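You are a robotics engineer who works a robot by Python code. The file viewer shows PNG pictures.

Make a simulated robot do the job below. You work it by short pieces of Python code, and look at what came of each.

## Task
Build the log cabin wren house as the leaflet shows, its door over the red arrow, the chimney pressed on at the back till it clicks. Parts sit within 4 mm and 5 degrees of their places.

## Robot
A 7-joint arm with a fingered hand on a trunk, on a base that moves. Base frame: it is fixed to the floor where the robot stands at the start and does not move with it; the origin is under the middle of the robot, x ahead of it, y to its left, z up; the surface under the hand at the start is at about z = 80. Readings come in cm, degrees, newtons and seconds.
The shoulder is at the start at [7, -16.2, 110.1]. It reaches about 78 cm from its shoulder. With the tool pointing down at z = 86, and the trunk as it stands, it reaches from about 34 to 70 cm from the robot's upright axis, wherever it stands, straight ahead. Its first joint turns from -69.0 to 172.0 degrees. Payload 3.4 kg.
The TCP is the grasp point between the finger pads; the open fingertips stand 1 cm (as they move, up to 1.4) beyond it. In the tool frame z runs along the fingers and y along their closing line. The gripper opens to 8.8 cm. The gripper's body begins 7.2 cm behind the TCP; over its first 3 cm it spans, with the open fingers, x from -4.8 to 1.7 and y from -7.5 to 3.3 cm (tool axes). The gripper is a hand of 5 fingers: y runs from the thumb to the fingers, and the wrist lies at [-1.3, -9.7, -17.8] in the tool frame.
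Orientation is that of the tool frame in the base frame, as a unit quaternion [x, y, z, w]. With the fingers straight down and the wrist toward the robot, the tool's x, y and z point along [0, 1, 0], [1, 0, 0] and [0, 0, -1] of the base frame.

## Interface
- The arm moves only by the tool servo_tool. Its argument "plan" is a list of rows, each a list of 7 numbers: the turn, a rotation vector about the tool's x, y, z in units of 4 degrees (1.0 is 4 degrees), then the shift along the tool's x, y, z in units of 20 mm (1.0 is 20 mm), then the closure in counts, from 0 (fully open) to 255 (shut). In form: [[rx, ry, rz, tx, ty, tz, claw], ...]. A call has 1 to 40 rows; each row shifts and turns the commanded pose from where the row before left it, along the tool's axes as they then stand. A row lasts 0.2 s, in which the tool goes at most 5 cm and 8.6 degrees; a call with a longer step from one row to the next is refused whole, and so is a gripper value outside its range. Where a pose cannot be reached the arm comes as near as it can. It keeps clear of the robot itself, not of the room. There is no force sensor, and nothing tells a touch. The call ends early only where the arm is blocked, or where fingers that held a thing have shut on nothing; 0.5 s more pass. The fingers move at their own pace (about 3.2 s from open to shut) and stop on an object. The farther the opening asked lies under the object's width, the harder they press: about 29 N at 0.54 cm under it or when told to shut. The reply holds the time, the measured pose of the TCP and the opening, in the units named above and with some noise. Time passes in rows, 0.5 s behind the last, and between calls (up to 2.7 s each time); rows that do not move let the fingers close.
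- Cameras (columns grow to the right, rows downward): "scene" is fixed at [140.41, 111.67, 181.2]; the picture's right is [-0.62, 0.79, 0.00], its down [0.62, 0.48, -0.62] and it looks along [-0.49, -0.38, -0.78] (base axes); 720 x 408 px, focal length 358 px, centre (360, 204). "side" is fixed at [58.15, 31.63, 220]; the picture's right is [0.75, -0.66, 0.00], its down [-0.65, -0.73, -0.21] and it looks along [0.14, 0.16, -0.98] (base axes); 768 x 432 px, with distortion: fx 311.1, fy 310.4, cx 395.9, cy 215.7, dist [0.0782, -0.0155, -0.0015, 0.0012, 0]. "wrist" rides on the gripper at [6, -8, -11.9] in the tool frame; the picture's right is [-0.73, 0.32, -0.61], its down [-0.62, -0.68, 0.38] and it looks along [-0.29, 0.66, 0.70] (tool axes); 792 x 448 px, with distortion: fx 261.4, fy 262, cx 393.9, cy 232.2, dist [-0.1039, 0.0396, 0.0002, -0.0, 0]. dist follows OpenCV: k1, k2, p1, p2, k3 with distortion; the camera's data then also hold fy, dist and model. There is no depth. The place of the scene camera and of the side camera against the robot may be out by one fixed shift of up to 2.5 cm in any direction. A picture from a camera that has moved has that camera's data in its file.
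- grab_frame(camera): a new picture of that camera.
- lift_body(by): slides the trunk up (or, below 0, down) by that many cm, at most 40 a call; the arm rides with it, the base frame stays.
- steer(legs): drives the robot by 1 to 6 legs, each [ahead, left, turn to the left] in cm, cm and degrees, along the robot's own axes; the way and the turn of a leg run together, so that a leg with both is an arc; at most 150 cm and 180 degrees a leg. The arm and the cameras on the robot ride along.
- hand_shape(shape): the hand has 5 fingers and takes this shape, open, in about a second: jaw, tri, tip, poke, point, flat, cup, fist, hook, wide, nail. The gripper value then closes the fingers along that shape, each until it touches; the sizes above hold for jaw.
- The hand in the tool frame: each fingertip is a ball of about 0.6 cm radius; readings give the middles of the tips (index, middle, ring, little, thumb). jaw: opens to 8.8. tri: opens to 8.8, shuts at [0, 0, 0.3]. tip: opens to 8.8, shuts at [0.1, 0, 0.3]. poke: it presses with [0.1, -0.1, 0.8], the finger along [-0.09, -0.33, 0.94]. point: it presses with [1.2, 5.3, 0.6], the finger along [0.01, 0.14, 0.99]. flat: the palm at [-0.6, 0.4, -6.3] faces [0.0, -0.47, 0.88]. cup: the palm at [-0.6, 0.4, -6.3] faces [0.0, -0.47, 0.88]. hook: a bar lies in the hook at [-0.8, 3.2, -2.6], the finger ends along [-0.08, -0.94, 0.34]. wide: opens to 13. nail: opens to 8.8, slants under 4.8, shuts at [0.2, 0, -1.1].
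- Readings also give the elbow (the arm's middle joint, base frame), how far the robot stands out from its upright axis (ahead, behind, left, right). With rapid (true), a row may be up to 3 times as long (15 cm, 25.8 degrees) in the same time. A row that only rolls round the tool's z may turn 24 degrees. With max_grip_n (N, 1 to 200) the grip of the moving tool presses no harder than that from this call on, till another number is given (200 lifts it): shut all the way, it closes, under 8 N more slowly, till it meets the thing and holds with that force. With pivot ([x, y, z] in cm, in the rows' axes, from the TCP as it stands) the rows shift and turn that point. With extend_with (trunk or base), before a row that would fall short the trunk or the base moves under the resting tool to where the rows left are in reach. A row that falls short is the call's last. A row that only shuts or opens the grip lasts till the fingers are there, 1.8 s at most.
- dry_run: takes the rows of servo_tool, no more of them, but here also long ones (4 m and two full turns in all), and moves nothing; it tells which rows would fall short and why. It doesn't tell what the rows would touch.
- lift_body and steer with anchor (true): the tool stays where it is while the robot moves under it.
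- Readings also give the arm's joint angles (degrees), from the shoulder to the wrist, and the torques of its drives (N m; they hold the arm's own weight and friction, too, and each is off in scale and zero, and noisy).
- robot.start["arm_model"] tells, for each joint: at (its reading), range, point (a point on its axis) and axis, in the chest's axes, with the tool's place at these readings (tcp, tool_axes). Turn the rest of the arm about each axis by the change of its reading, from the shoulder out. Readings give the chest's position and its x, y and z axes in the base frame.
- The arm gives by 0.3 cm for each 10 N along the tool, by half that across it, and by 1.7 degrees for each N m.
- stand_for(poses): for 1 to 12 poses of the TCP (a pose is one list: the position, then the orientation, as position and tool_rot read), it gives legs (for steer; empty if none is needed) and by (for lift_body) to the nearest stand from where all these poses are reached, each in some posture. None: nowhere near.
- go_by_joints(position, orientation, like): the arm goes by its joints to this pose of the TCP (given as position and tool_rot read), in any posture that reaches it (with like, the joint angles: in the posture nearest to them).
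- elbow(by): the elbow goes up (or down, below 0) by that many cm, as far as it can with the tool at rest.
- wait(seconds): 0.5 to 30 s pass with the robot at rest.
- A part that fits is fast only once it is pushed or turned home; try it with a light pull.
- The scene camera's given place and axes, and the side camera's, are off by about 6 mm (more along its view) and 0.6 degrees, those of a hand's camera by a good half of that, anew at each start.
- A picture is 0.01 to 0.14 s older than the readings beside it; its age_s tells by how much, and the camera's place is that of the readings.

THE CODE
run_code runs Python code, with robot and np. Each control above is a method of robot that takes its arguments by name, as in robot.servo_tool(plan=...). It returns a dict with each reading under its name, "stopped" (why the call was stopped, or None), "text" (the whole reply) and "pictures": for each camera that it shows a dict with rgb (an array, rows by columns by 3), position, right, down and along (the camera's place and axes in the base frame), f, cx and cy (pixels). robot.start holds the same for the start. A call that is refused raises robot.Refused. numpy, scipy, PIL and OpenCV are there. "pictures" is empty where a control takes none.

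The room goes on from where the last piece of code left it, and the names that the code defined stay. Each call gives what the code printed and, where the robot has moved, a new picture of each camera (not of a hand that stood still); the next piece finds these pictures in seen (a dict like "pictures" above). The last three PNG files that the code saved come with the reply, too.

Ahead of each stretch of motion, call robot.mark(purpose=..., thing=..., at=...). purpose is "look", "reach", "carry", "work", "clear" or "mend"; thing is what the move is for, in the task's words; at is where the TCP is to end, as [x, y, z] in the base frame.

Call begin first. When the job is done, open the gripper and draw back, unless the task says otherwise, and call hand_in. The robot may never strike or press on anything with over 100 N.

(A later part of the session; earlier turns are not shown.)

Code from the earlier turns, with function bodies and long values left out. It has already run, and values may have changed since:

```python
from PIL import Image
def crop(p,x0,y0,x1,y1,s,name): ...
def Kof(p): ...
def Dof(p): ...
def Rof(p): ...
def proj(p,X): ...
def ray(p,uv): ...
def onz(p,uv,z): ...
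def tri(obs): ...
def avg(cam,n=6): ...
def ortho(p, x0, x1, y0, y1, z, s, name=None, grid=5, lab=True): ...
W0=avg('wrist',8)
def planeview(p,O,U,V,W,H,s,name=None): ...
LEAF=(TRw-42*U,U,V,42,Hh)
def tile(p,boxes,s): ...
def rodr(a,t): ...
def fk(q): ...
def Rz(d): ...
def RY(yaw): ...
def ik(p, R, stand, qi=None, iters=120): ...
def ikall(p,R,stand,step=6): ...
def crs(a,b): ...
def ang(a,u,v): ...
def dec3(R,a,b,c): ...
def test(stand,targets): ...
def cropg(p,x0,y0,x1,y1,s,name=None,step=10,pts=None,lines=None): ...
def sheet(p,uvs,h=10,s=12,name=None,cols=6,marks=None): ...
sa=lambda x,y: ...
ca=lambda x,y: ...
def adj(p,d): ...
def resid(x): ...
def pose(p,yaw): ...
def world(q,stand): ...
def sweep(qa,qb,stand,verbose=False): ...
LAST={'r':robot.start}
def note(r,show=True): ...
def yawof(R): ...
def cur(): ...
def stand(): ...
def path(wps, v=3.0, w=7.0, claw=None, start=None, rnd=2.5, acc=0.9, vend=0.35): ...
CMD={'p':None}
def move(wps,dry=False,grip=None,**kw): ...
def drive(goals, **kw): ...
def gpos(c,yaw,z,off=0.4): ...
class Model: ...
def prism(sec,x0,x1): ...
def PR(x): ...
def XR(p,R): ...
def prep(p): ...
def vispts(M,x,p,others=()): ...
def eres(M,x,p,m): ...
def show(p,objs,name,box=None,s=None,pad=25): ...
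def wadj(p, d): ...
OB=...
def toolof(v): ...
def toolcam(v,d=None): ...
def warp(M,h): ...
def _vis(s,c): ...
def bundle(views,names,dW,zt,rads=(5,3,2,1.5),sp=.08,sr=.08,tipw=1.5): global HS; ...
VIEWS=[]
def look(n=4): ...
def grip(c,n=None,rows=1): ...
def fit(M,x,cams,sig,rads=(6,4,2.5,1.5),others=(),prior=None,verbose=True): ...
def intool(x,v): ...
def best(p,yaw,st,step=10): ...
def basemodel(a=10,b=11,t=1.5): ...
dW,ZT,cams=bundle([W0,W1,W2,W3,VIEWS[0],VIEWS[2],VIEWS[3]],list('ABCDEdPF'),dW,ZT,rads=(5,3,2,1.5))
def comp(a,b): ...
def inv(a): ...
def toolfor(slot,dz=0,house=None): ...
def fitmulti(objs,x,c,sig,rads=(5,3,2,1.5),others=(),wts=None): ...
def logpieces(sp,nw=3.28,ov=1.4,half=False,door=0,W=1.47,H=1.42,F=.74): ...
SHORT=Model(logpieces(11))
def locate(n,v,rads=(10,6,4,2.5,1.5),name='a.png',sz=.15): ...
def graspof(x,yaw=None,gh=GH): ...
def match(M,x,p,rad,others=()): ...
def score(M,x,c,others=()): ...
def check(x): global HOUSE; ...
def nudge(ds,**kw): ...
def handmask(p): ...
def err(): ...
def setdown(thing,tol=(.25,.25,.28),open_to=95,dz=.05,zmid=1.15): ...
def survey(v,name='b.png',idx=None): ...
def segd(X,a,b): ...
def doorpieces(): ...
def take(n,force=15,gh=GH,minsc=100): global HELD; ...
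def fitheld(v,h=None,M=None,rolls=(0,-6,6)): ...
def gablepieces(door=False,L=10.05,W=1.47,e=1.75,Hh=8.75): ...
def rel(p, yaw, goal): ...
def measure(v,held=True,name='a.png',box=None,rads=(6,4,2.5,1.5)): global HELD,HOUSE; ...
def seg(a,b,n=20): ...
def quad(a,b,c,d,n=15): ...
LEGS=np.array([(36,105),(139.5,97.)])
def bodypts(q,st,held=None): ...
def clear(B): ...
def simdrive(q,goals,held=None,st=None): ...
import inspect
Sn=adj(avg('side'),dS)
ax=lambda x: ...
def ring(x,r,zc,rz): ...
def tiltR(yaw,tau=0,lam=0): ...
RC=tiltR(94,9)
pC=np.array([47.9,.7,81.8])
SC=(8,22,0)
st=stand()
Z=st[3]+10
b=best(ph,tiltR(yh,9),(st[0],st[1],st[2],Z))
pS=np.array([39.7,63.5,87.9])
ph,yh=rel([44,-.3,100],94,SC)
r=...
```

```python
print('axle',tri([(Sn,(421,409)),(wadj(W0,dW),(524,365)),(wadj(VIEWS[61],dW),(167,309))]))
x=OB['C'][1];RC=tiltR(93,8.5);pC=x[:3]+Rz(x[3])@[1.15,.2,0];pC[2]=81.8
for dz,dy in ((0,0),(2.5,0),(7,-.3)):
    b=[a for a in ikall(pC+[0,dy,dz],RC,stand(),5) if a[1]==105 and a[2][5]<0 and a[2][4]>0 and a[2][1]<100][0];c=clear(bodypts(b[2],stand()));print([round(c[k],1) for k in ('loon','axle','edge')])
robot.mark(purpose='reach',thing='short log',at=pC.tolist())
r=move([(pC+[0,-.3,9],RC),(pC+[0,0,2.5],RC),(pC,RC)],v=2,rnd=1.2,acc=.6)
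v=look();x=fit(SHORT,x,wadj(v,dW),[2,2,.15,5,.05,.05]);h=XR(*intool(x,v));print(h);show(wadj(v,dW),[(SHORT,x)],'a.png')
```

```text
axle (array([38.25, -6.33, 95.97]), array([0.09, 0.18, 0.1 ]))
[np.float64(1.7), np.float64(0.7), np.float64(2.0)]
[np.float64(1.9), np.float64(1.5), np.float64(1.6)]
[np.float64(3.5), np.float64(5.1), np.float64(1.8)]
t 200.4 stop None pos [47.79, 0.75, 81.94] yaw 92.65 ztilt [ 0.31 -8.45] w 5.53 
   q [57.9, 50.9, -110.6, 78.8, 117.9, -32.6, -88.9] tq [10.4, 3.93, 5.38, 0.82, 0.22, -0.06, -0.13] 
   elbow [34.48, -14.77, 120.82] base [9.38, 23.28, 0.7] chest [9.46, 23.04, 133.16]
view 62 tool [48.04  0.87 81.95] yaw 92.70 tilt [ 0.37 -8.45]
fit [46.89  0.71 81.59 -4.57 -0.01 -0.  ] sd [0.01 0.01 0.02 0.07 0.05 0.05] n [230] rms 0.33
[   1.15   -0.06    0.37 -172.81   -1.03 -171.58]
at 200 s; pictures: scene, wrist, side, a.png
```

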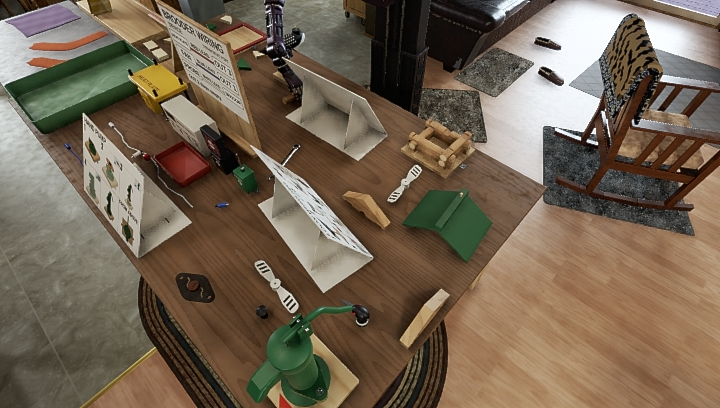

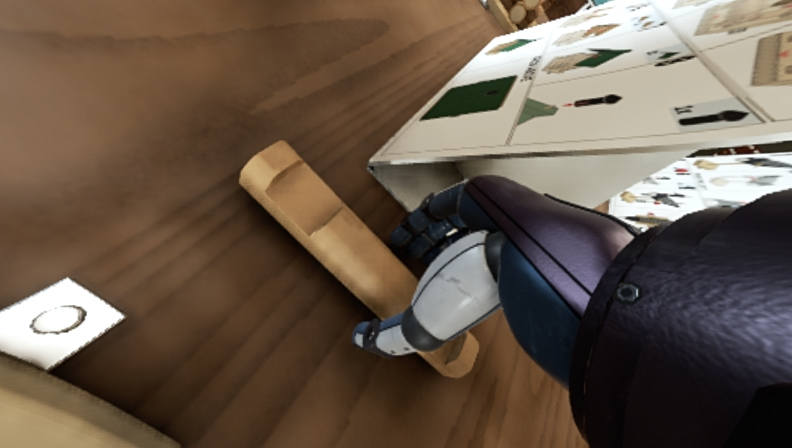

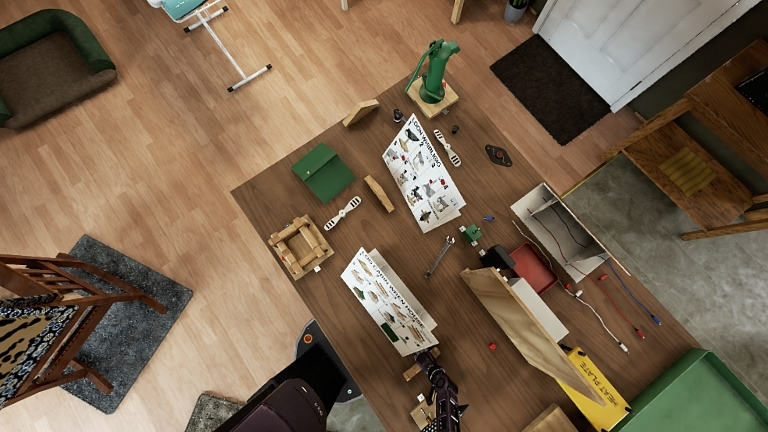

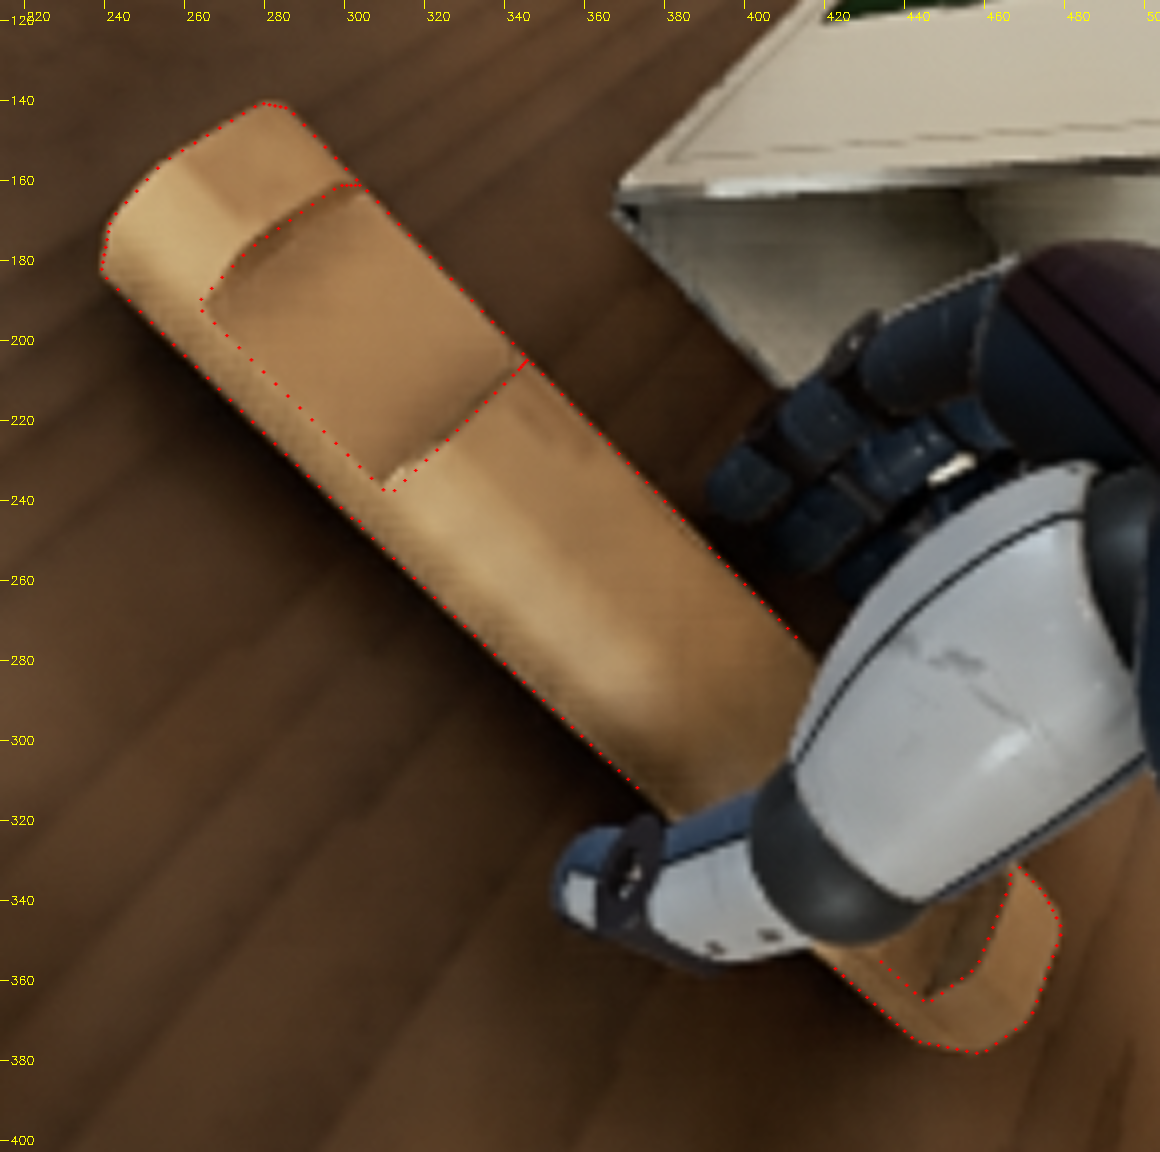

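```python
grip(255,15)
h=comp(h,[0,0,0,180,0,0]);print(h)
v=look();HELD=(SHORT,fitheld(v,h,SHORT));show(toolcam(v),[HELD],'b.png',pad=30)
```

```text
t 202.5 stop None pos [47.75, 0.7, 81.92] yaw 92.64 ztilt [ 0.43 -8.56] w 2.23 
   q [57.9, 50.9, -110.6, 78.8, 117.9, -32.6, -88.9] tq [10.34, 3.38, 5.24, 0.7, 0.18, -0.02, -0.13] 
   elbow [34.75, -14.92, 120.68] base [9.38, 23.28, 0.7] chest [9.44, 23.05, 133.16]
   tips [[0.52, 1.87, 0.3], [-1.01, 1.61, 0.35], [-2.42, 1.47, -0.03], [-3.46, 1.25, -1.04], [0.09, -2.06, 0.2]]
[  1.15  -0.06   0.37   7.19   1.03 171.58]
view 63 tool [47.99  0.82 81.93] yaw 92.70 tilt [ 0.4 -8.5]
  held 201 [  1.17   0.     0.31   8.53   0.96 174.86]
  held 201 [  1.17   0.     0.31   8.53   0.96 174.87]
  held 201 [  1.17   0.     0.31   8.53   0.95 174.86]
at 203 s; pictures: scene, wrist, side, b.png
```

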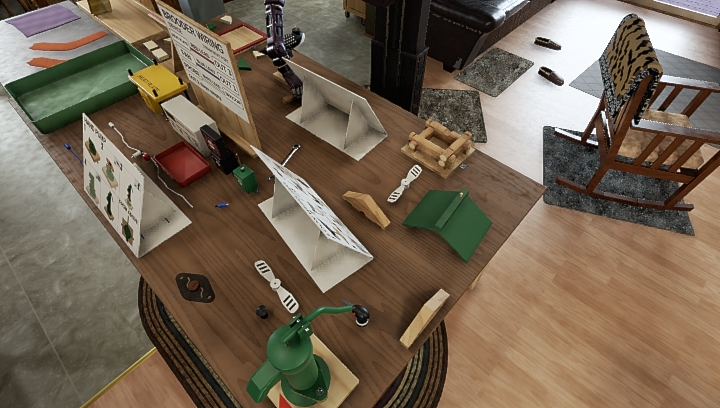

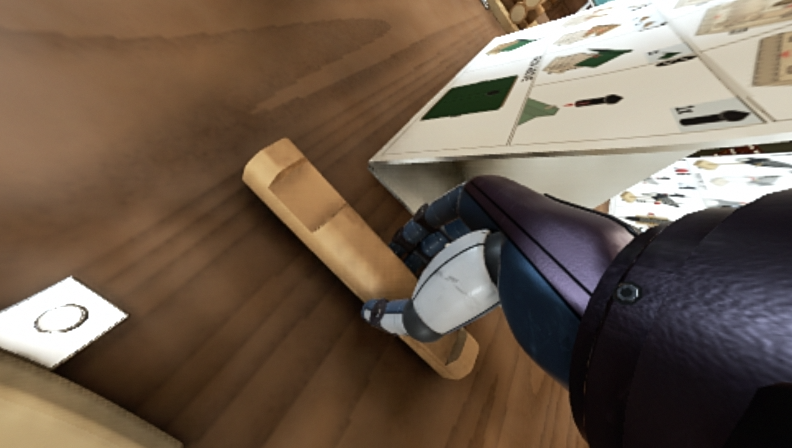

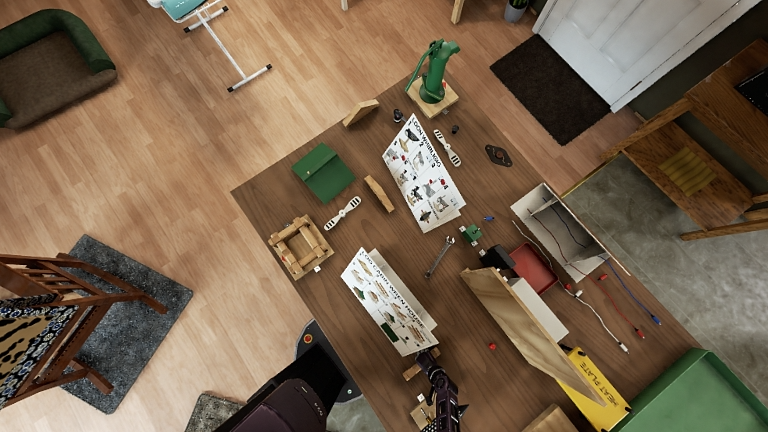

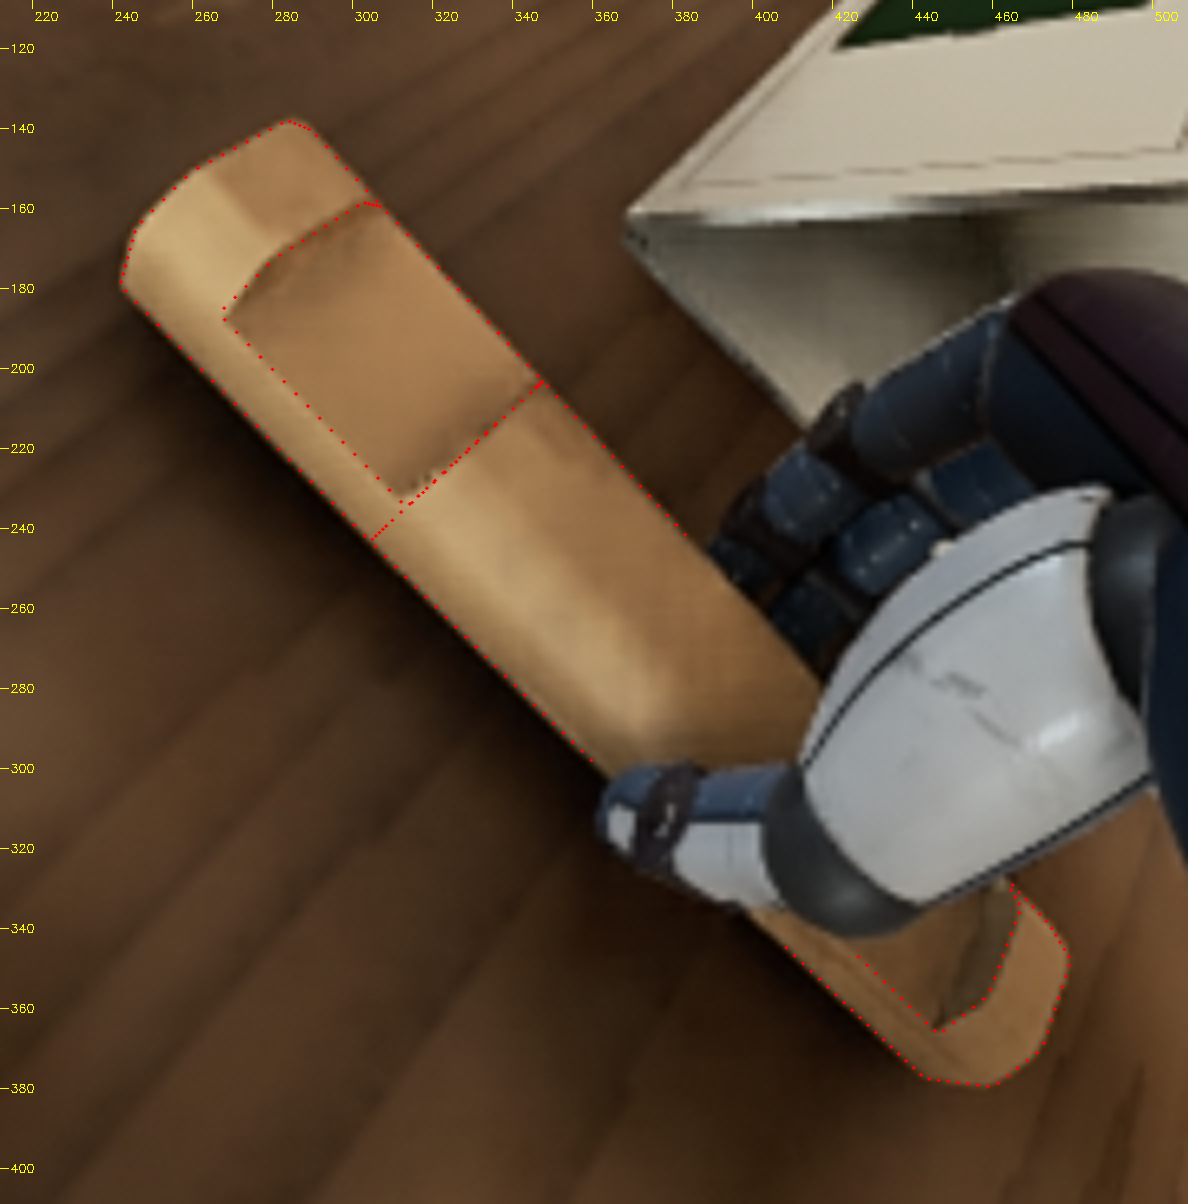

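```python
SLOT=[-0.02,-7.05,6.18,180,0,0]
robot.mark(purpose='carry',thing='short log',at=toolfor(SLOT,0)[0].tolist())
p0_=CMD['p'][0];Rs=toolfor(SLOT,0)[1];print(yawof(Rs))
r=move([(p0_+[0,0,9],None),([43,.8,102],Rs)],v=3,acc=.6)
if not r['stopped']:
    simdrive(np.array(r['joint angles']),[(5,85.5,0)],HELD)
    v=look();HELD=(SHORT,fitheld(v))
    r=drive([(5,85.5,0)]);measure(look(),rads=(10,6,4,2.5,1.5))
```

```text
93.93292669867407
t 205.2 stop None pos [42.78, 0.49, 101.91] yaw 94.14 ztilt [ 0.3  -5.26] w 2.17 
   q [87.6, 77.4, -115.0, 119.5, 106.5, -49.0, -65.3] tq [7.3, 0.04, 6.6, 1.17, 0.36, 0.17, -0.09] 
   elbow [26.12, -22.3, 131.45] base [9.38, 23.28, 0.7] chest [9.46, 23.03, 132.97]
{'leaf1': 3.5, 'house': 10.5, 'loon': 10.3, 'axle': 8.4, 'edge': 3.6, 'leg': 5.6} extent [ 5. 26.] [ 9. 86.]
view 64 tool [ 42.85   0.61 101.75] yaw 94.25 tilt [ 0.2  -5.31]
  held 185 [  1.14  -0.04   0.34   8.48   0.27 173.63]
  held 185 [  1.14  -0.04   0.34   8.47   0.31 174.19]
  held 185 [  1.14  -0.04   0.34   8.47   0.31 174.24]
legs [[-4.1, 62.5, -0.7]]
t 208.7 stop None pos [37.89, 61.7, 101.86] yaw 93.56 ztilt [ 0.16 -5.15] w 2.23 
   q [87.5, 77.5, -115.0, 119.3, 106.7, -49.0, -65.5] tq [8.39, -0.19, 6.86, 1.76, 0.21, 0.23, 0.0] 
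   elbow [21.24, 39.24, 131.74] base [4.66, 84.78, 0.4] chest [4.78, 84.52, 133.17]
view 65 tool [ 37.99  61.69 101.76] yaw 93.69 tilt [ 0.11 -5.22]
  held 157 [  1.11  -0.06   0.31   7.16  -0.04 172.96]
  held 157 [  1.11  -0.06   0.31   7.16  -0.05 172.94]
  held 156 [  1.11  -0.06   0.31   7.15  -0.01 173.57]
house [39.11 70.73 81.47 -4.71  0.06 -0.02] sd [0.01 0.01 0.03 0.06 0.09 0.08] n [228, 64, 38, 23, 163, 183, 100, 152] rms 0.31
held in house frame [  -1.48   -9.37   19.98 -178.75    0.52   -1.84]
at 209 s; pictures: scene, wrist, side, a.png
```

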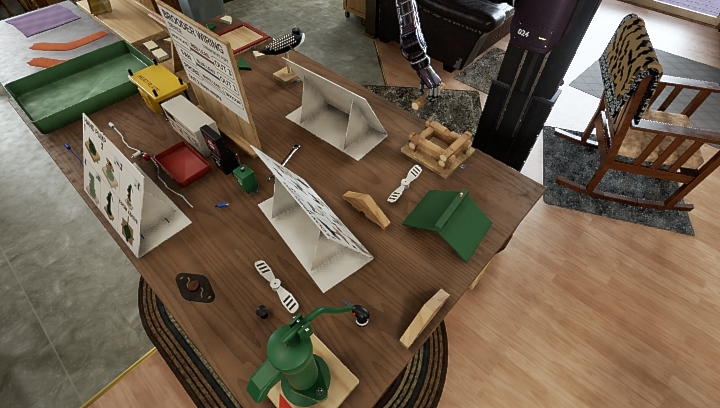

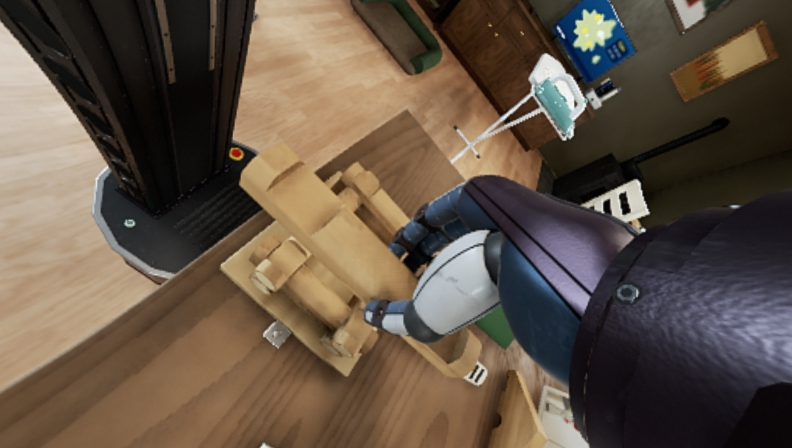

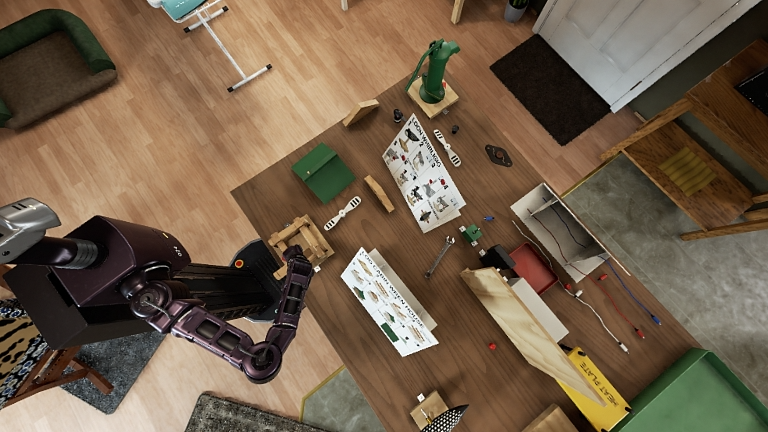

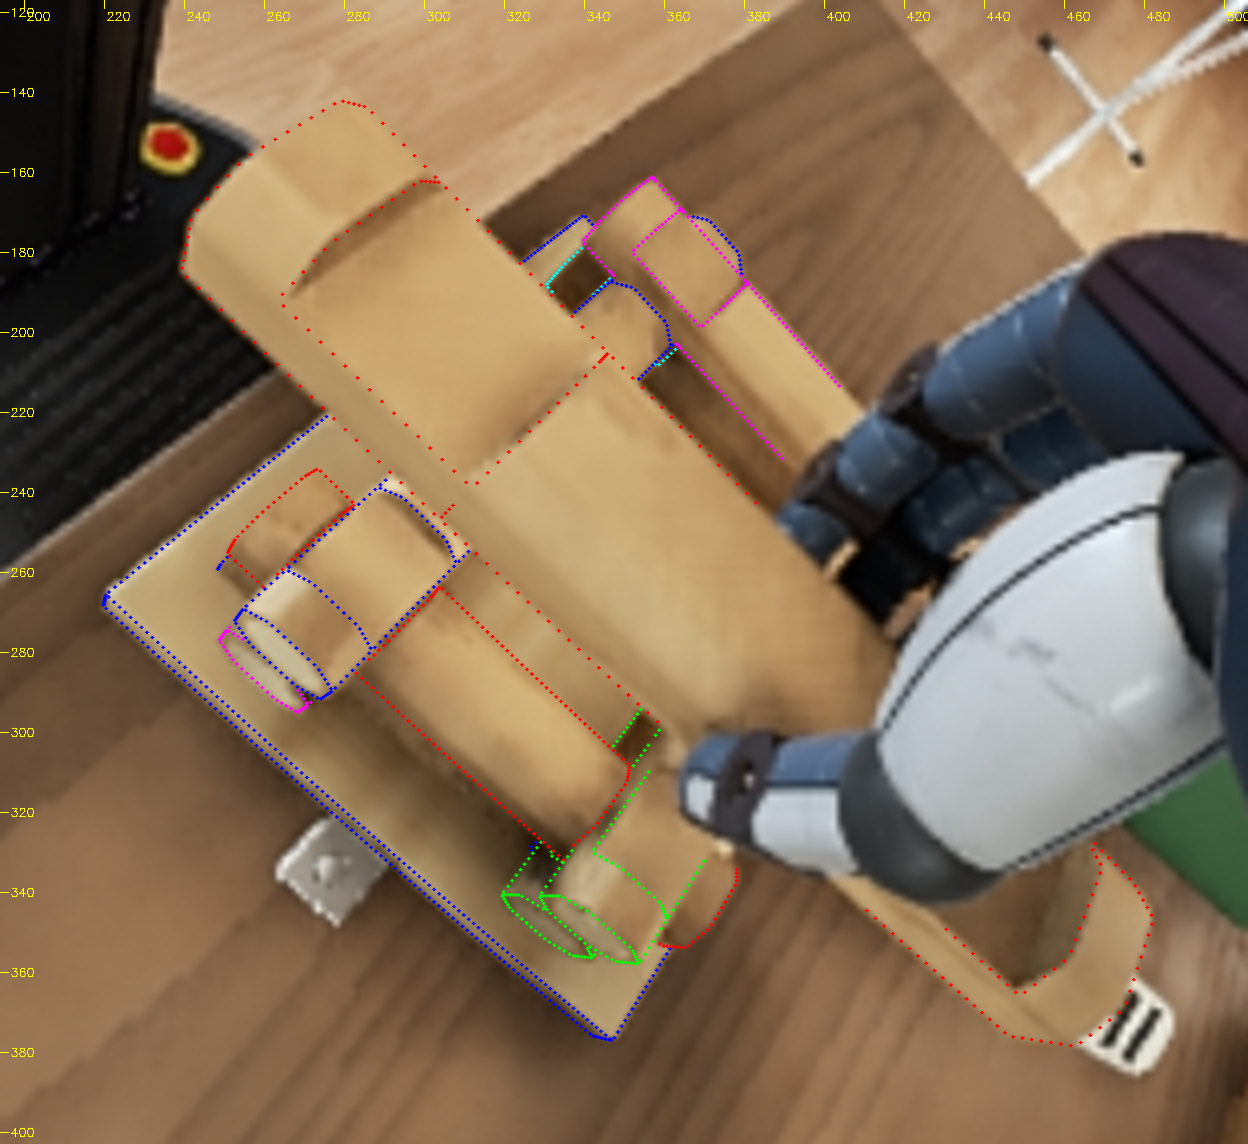

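```python
p,R=toolfor(SLOT,1.7); print(p,yawof(R))
robot.mark(purpose='carry',thing='short log',at=toolfor(SLOT,0)[0].tolist())
move([(p+[0,0,4],R),(p,R)],v=2.5,acc=.6); measure(look()); print(err())
```

```text
[39.63 63.86 89.64] 92.50405453671733
t 211.0 stop None pos [39.48, 63.89, 89.7] yaw 92.59 ztilt [-0.77 -6.77] w 2.2 
   q [71.7, 60.9, -119.0, 102.5, 105.2, -32.0, -69.1] tq [10.62, 2.46, 5.27, 2.12, 0.05, 0.09, -0.03] 
   elbow [27.85, 43.02, 126.45] base [4.66, 84.78, 0.4] chest [4.83, 84.64, 133.07]
view 66 tool [39.66 63.97 89.73] yaw 92.64 tilt [-0.79 -6.98]
  held 164 [  1.22   0.03   0.36   9.23  -0.96 172.91]
  held 164 [  1.22   0.03   0.36   9.23  -0.97 172.91]
  held 164 [  1.22   0.03   0.36   9.23  -0.97 172.89]
house [39.2  70.7  81.63 -4.69  0.12 -0.13] sd [0.01 0.01 0.01 0.04 0.07 0.05] n [268, 53, 38, 53, 76, 233, 81, 165] rms 0.36
held in house frame [ -0.21  -6.86   7.75 178.14   1.1   -0.19]
(array([ -0.21,  -6.86,   7.75, 178.14,   1.1 ,  -0.19]), array([-0.19,  0.19,  1.57, -1.86,  1.1 , -0.19]))
at 211 s; pictures: scene, wrist, side, a.png
```

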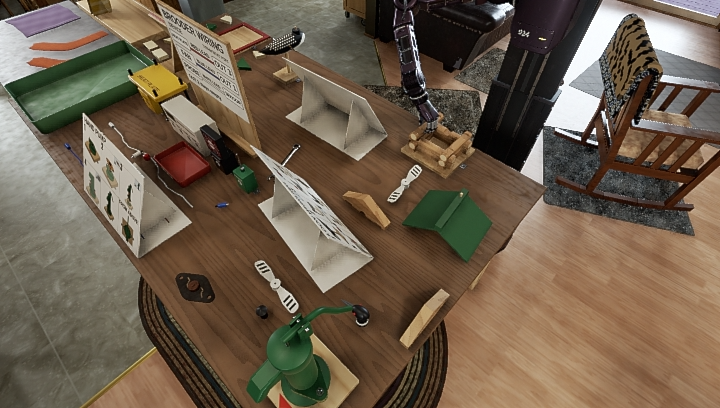

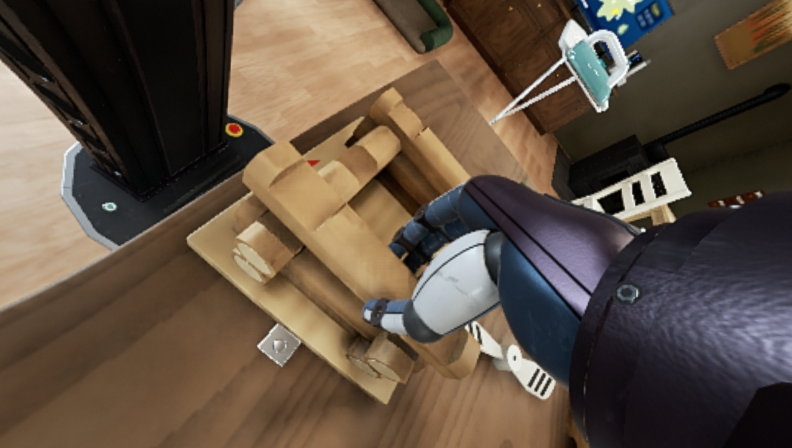

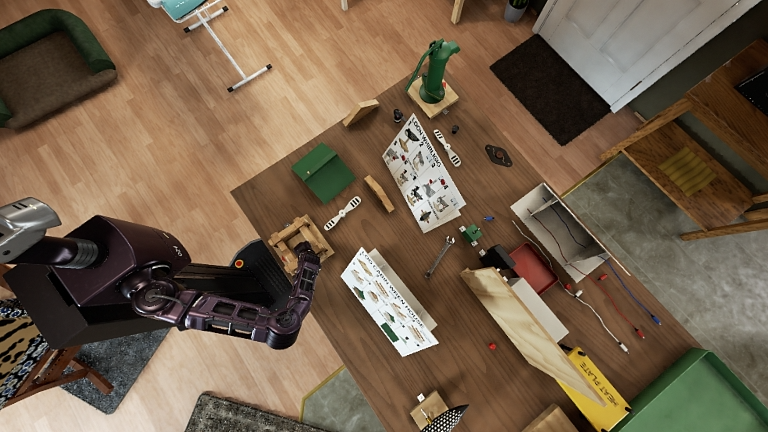

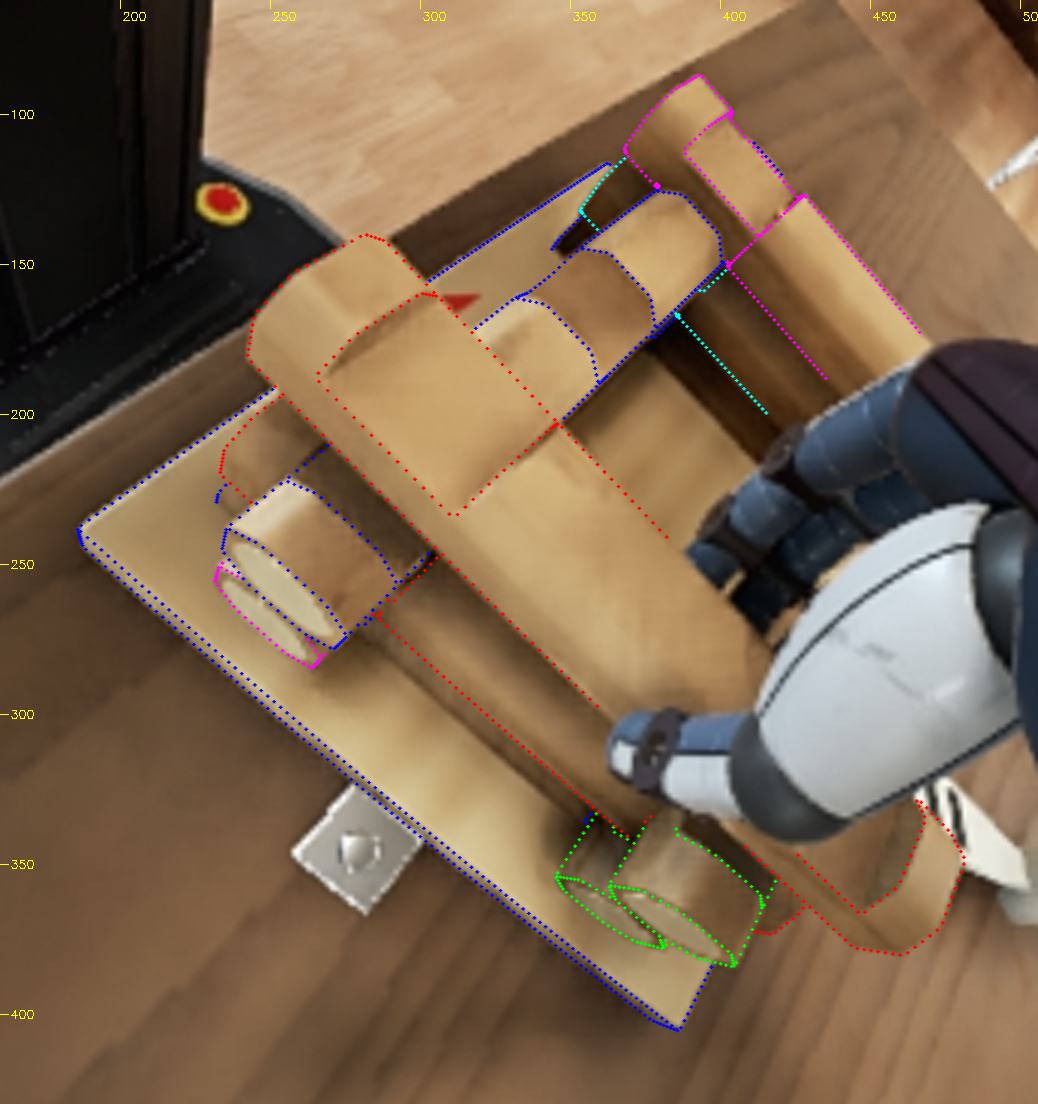

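```python
print(setdown('short log'))
```

```text
t 211.8 stop None pos [39.72, 63.85, 89.23] yaw 94.49 ztilt [-1.57 -6.93] w 2.17 
   q [70.7, 59.8, -117.8, 100.2, 108.0, -34.2, -72.9] tq [9.75, 1.76, 5.55, 1.64, 0.09, 0.14, -0.02] 
   elbow [28.08, 43.3, 125.61] base [4.66, 84.78, 0.4] chest [4.85, 84.63, 133.07]
view 67 tool [39.76 63.99 89.26] yaw 94.59 tilt [-1.58 -7.05]
  held 159 [  1.19  -0.01   0.37   8.78  -1.24 172.46]
  held 159 [  1.19  -0.01   0.38   8.78  -1.22 172.64]
  held 159 [  1.19  -0.01   0.37   8.78  -1.23 172.44]
house [39.15 70.8  81.55 -4.72  0.13 -0.11] sd [0.01 0.01 0.01 0.04 0.07 0.05] n [274, 52, 77, 48, 68, 241, 84, 154] rms 0.38
held in house frame [  -0.04   -7.      7.37 -179.52    0.32   -0.49]
t 213.0 stop None pos [39.75, 63.84, 88.21] yaw 94.17 ztilt [-1.68 -7.61] w 2.17 
   q [69.1, 58.5, -117.7, 98.3, 107.8, -33.3, -73.0] tq [10.75, 2.85, 5.5, 1.67, 0.07, 0.12, -0.06] 
   elbow [28.56, 43.75, 125.41] base [4.66, 84.78, 0.4] chest [4.82, 84.65, 133.07]
view 68 tool [39.95 63.88 88.  ] yaw 94.18 tilt [-1.74 -7.65]
  held 158 [  1.21   0.01   0.37   8.91  -1.36 172.36]
  held 158 [  1.21   0.02   0.37   8.9   -1.4  172.26]
  held 158 [  1.21   0.01   0.37   8.91  -1.39 172.07]
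house [39.26 70.8  81.4  -4.63  0.09 -0.14] sd [0.01 0.01 0.01 0.04 0.07 0.05] n [296, 50, 86, 49, 58, 226, 70, 150] rms 0.38
held in house frame [  0.03  -7.07   6.26 179.86   0.36   0.  ]
t 214.2 stop None pos [39.7, 63.78, 88.07] yaw 94.17 ztilt [-1.67 -7.72] w 5.72 
   q [69.1, 58.4, -117.7, 98.1, 107.8, -33.3, -72.9] tq [10.42, 2.32, 5.31, 1.84, 0.17, 0.07, -0.07] 
   elbow [28.51, 44.04, 125.2] base [4.66, 84.78, 0.4] chest [4.83, 84.64, 133.07]
   tips [[0.49, 3.29, 0.45], [-1.09, 3.29, 0.43], [-2.41, 3.42, -0.04], [-3.52, 3.4, -0.94], [0.04, -3.45, 0.32]]
view 69 tool [40.06 63.83 88.01] yaw 94.23 tilt [-1.78 -7.73]
fit [ 38.77  63.65  87.61 175.38   0.76  -0.18] sd [0.01 0.01 0.02 0.14 0.26 0.57] n [204] rms 0.34
house [39.29 70.72 81.41 -4.56  0.1  -0.13] sd [0.01 0.01 0.01 0.04 0.07 0.06] n [288, 28, 87, 44, 56, 229, 37, 147] rms 0.38
placed at [  0.03  -7.1    6.19 179.94   0.86  -0.31]
True
at 214 s; pictures: scene, wrist, side, b.png, a.png
```

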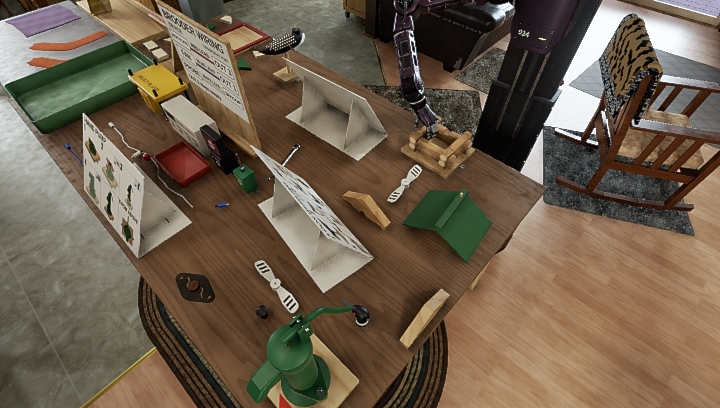

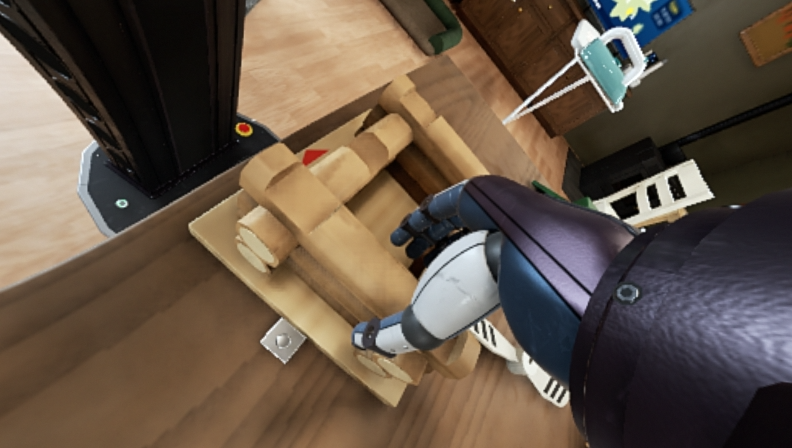

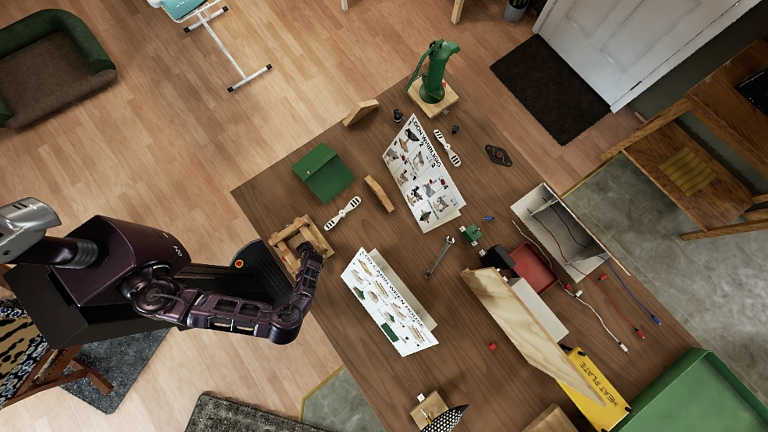

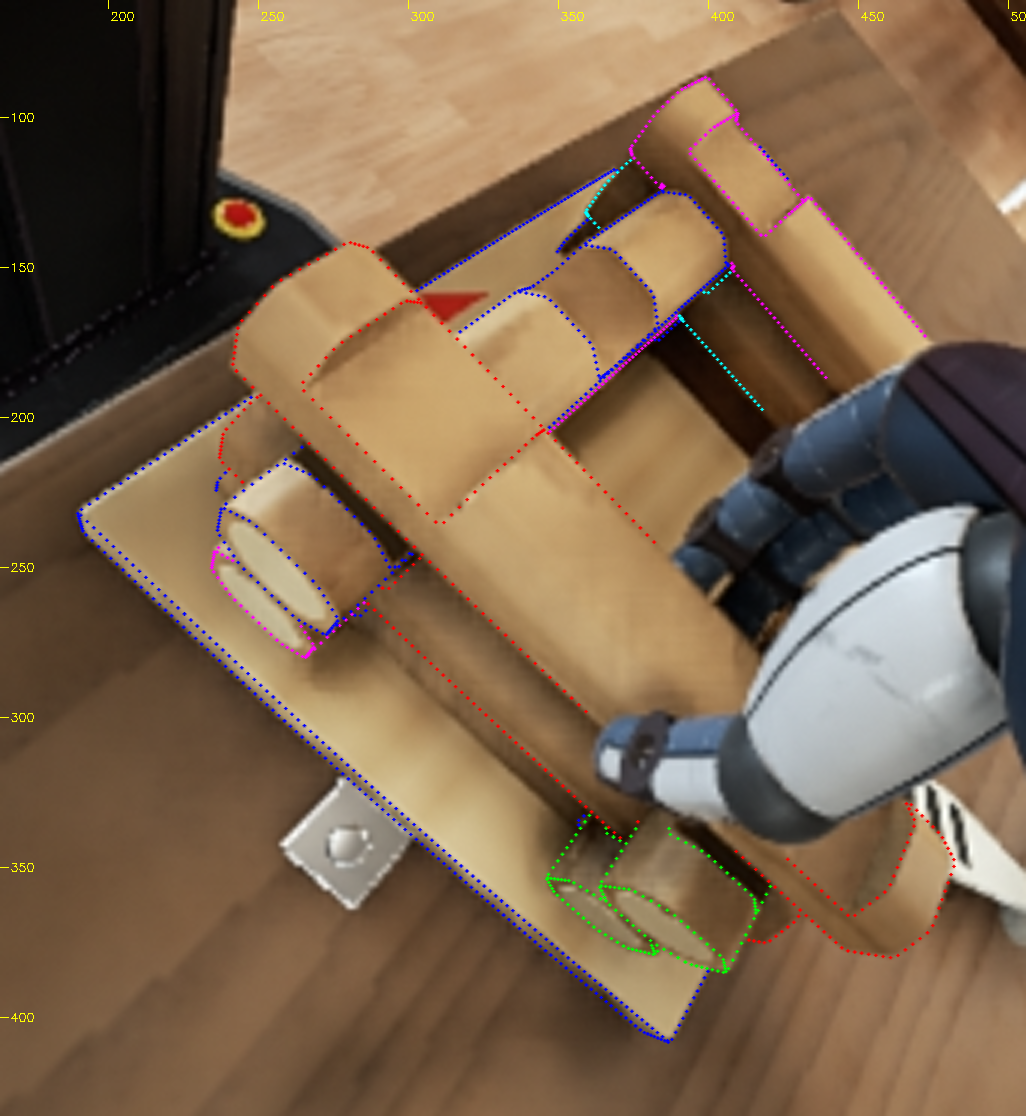

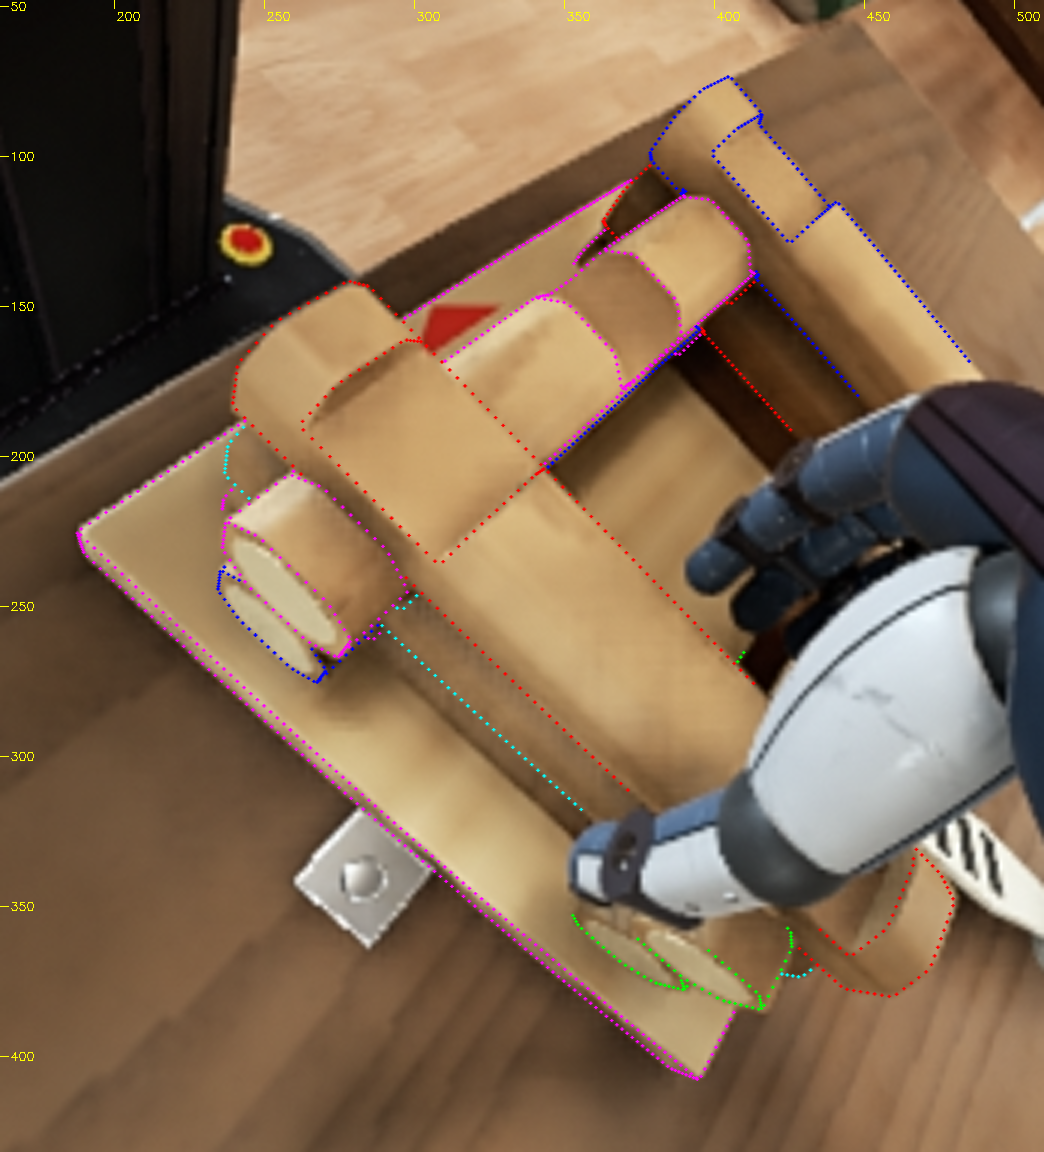

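```python
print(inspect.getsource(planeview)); print(type(LEAF), LEAF if not isinstance(LEAF,np.ndarray) else LEAF.shape)
GAB1=Model(gablepieces(True,Hh=7.95));GAB2=Model(gablepieces(False,Hh=7.95));OB['1'][0]=GAB1;OB['2'][0]=GAB2
def seenin(P,lo=0):
    for i,v in enumerate(VIEWS):
        if i<lo: continue
        c=wadj(v,dW);uv=proj(c,P)
        ok=((uv>0)&(uv<[792,448])).all(1)
        if ok.all():
            m=handmask(v)[uv[:,1].astype(int),uv[:,0].astype(int)]
            if m.mean()<.4: print(i,np.round(c['position'],1),'d %.0f'%np.linalg.norm(np.mean(P,0)-c['position']),uv.mean(0).round(),m.sum())
seenin(np.array([[80,56,81],[81.5,76.5,81],[80.8,66.5,88]]))
```

```text
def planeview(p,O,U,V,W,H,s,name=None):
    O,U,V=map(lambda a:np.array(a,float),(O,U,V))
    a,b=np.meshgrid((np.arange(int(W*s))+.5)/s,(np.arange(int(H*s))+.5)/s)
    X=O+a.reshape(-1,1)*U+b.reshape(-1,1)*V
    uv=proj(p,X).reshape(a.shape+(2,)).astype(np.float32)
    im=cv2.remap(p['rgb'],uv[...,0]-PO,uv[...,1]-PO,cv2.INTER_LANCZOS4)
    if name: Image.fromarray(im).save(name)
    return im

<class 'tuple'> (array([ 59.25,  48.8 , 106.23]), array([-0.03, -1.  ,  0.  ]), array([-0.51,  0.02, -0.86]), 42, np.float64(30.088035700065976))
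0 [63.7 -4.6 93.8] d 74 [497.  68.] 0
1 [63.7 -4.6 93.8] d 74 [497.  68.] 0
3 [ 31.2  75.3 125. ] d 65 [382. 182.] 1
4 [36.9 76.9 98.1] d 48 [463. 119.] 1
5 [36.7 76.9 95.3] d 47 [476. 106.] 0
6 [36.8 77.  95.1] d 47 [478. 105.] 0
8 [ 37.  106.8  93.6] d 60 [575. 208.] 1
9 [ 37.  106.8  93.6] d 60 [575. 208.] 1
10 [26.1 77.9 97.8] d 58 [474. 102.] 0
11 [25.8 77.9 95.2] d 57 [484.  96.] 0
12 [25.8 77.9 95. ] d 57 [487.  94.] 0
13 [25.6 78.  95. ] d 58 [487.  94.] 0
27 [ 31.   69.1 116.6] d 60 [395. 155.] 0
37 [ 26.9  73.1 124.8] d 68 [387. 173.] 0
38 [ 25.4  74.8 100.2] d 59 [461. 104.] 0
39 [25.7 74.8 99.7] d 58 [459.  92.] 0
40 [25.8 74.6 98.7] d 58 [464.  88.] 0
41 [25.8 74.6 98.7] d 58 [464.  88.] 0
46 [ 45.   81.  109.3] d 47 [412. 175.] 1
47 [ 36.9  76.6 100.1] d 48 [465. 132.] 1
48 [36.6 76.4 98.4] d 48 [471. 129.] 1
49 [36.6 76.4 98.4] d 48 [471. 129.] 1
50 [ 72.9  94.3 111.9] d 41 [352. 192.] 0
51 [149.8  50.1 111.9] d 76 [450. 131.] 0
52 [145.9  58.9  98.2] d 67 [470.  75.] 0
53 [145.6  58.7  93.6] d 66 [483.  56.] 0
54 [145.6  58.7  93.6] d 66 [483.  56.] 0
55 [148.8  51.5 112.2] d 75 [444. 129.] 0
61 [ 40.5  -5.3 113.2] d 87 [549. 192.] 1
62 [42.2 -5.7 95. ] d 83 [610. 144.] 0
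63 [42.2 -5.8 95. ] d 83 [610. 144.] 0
at 214 s; pictures: none, as the robot has not moved
```

```python
planeview(wadj(W0,dW),*LEAF,36,'a.png')
ims=[show(wadj(VIEWS[i],dW),[tuple(OB['1'])],None,pad=12,s=6) for i in (46,50,47,4)]
H=max(i.shape[0] for i in ims);W=max(i.shape[1] for i in ims)
def grid2(ims,name,nc=2):
    H=max(i.shape[0] for i in ims);W=max(i.shape[1] for i in ims);nr=-(-len(ims)//nc);o=np.zeros((H*nr,W*nc,3),np.uint8)
    for k,i in enumerate(ims): o[k//nc*H:k//nc*H+i.shape[0],k%nc*W:k%nc*W+i.shape[1]]=i
    Image.fromarray(o).save(name)
grid2(ims,'b.png')
planeview(wadj(VIEWS[62],dW),LEAF[0]+LEAF[1]*21,LEAF[1],LEAF[2],21,30,40,'c.png')
```

```text
at 214 s; pictures: a.png, b.png, c.png
```

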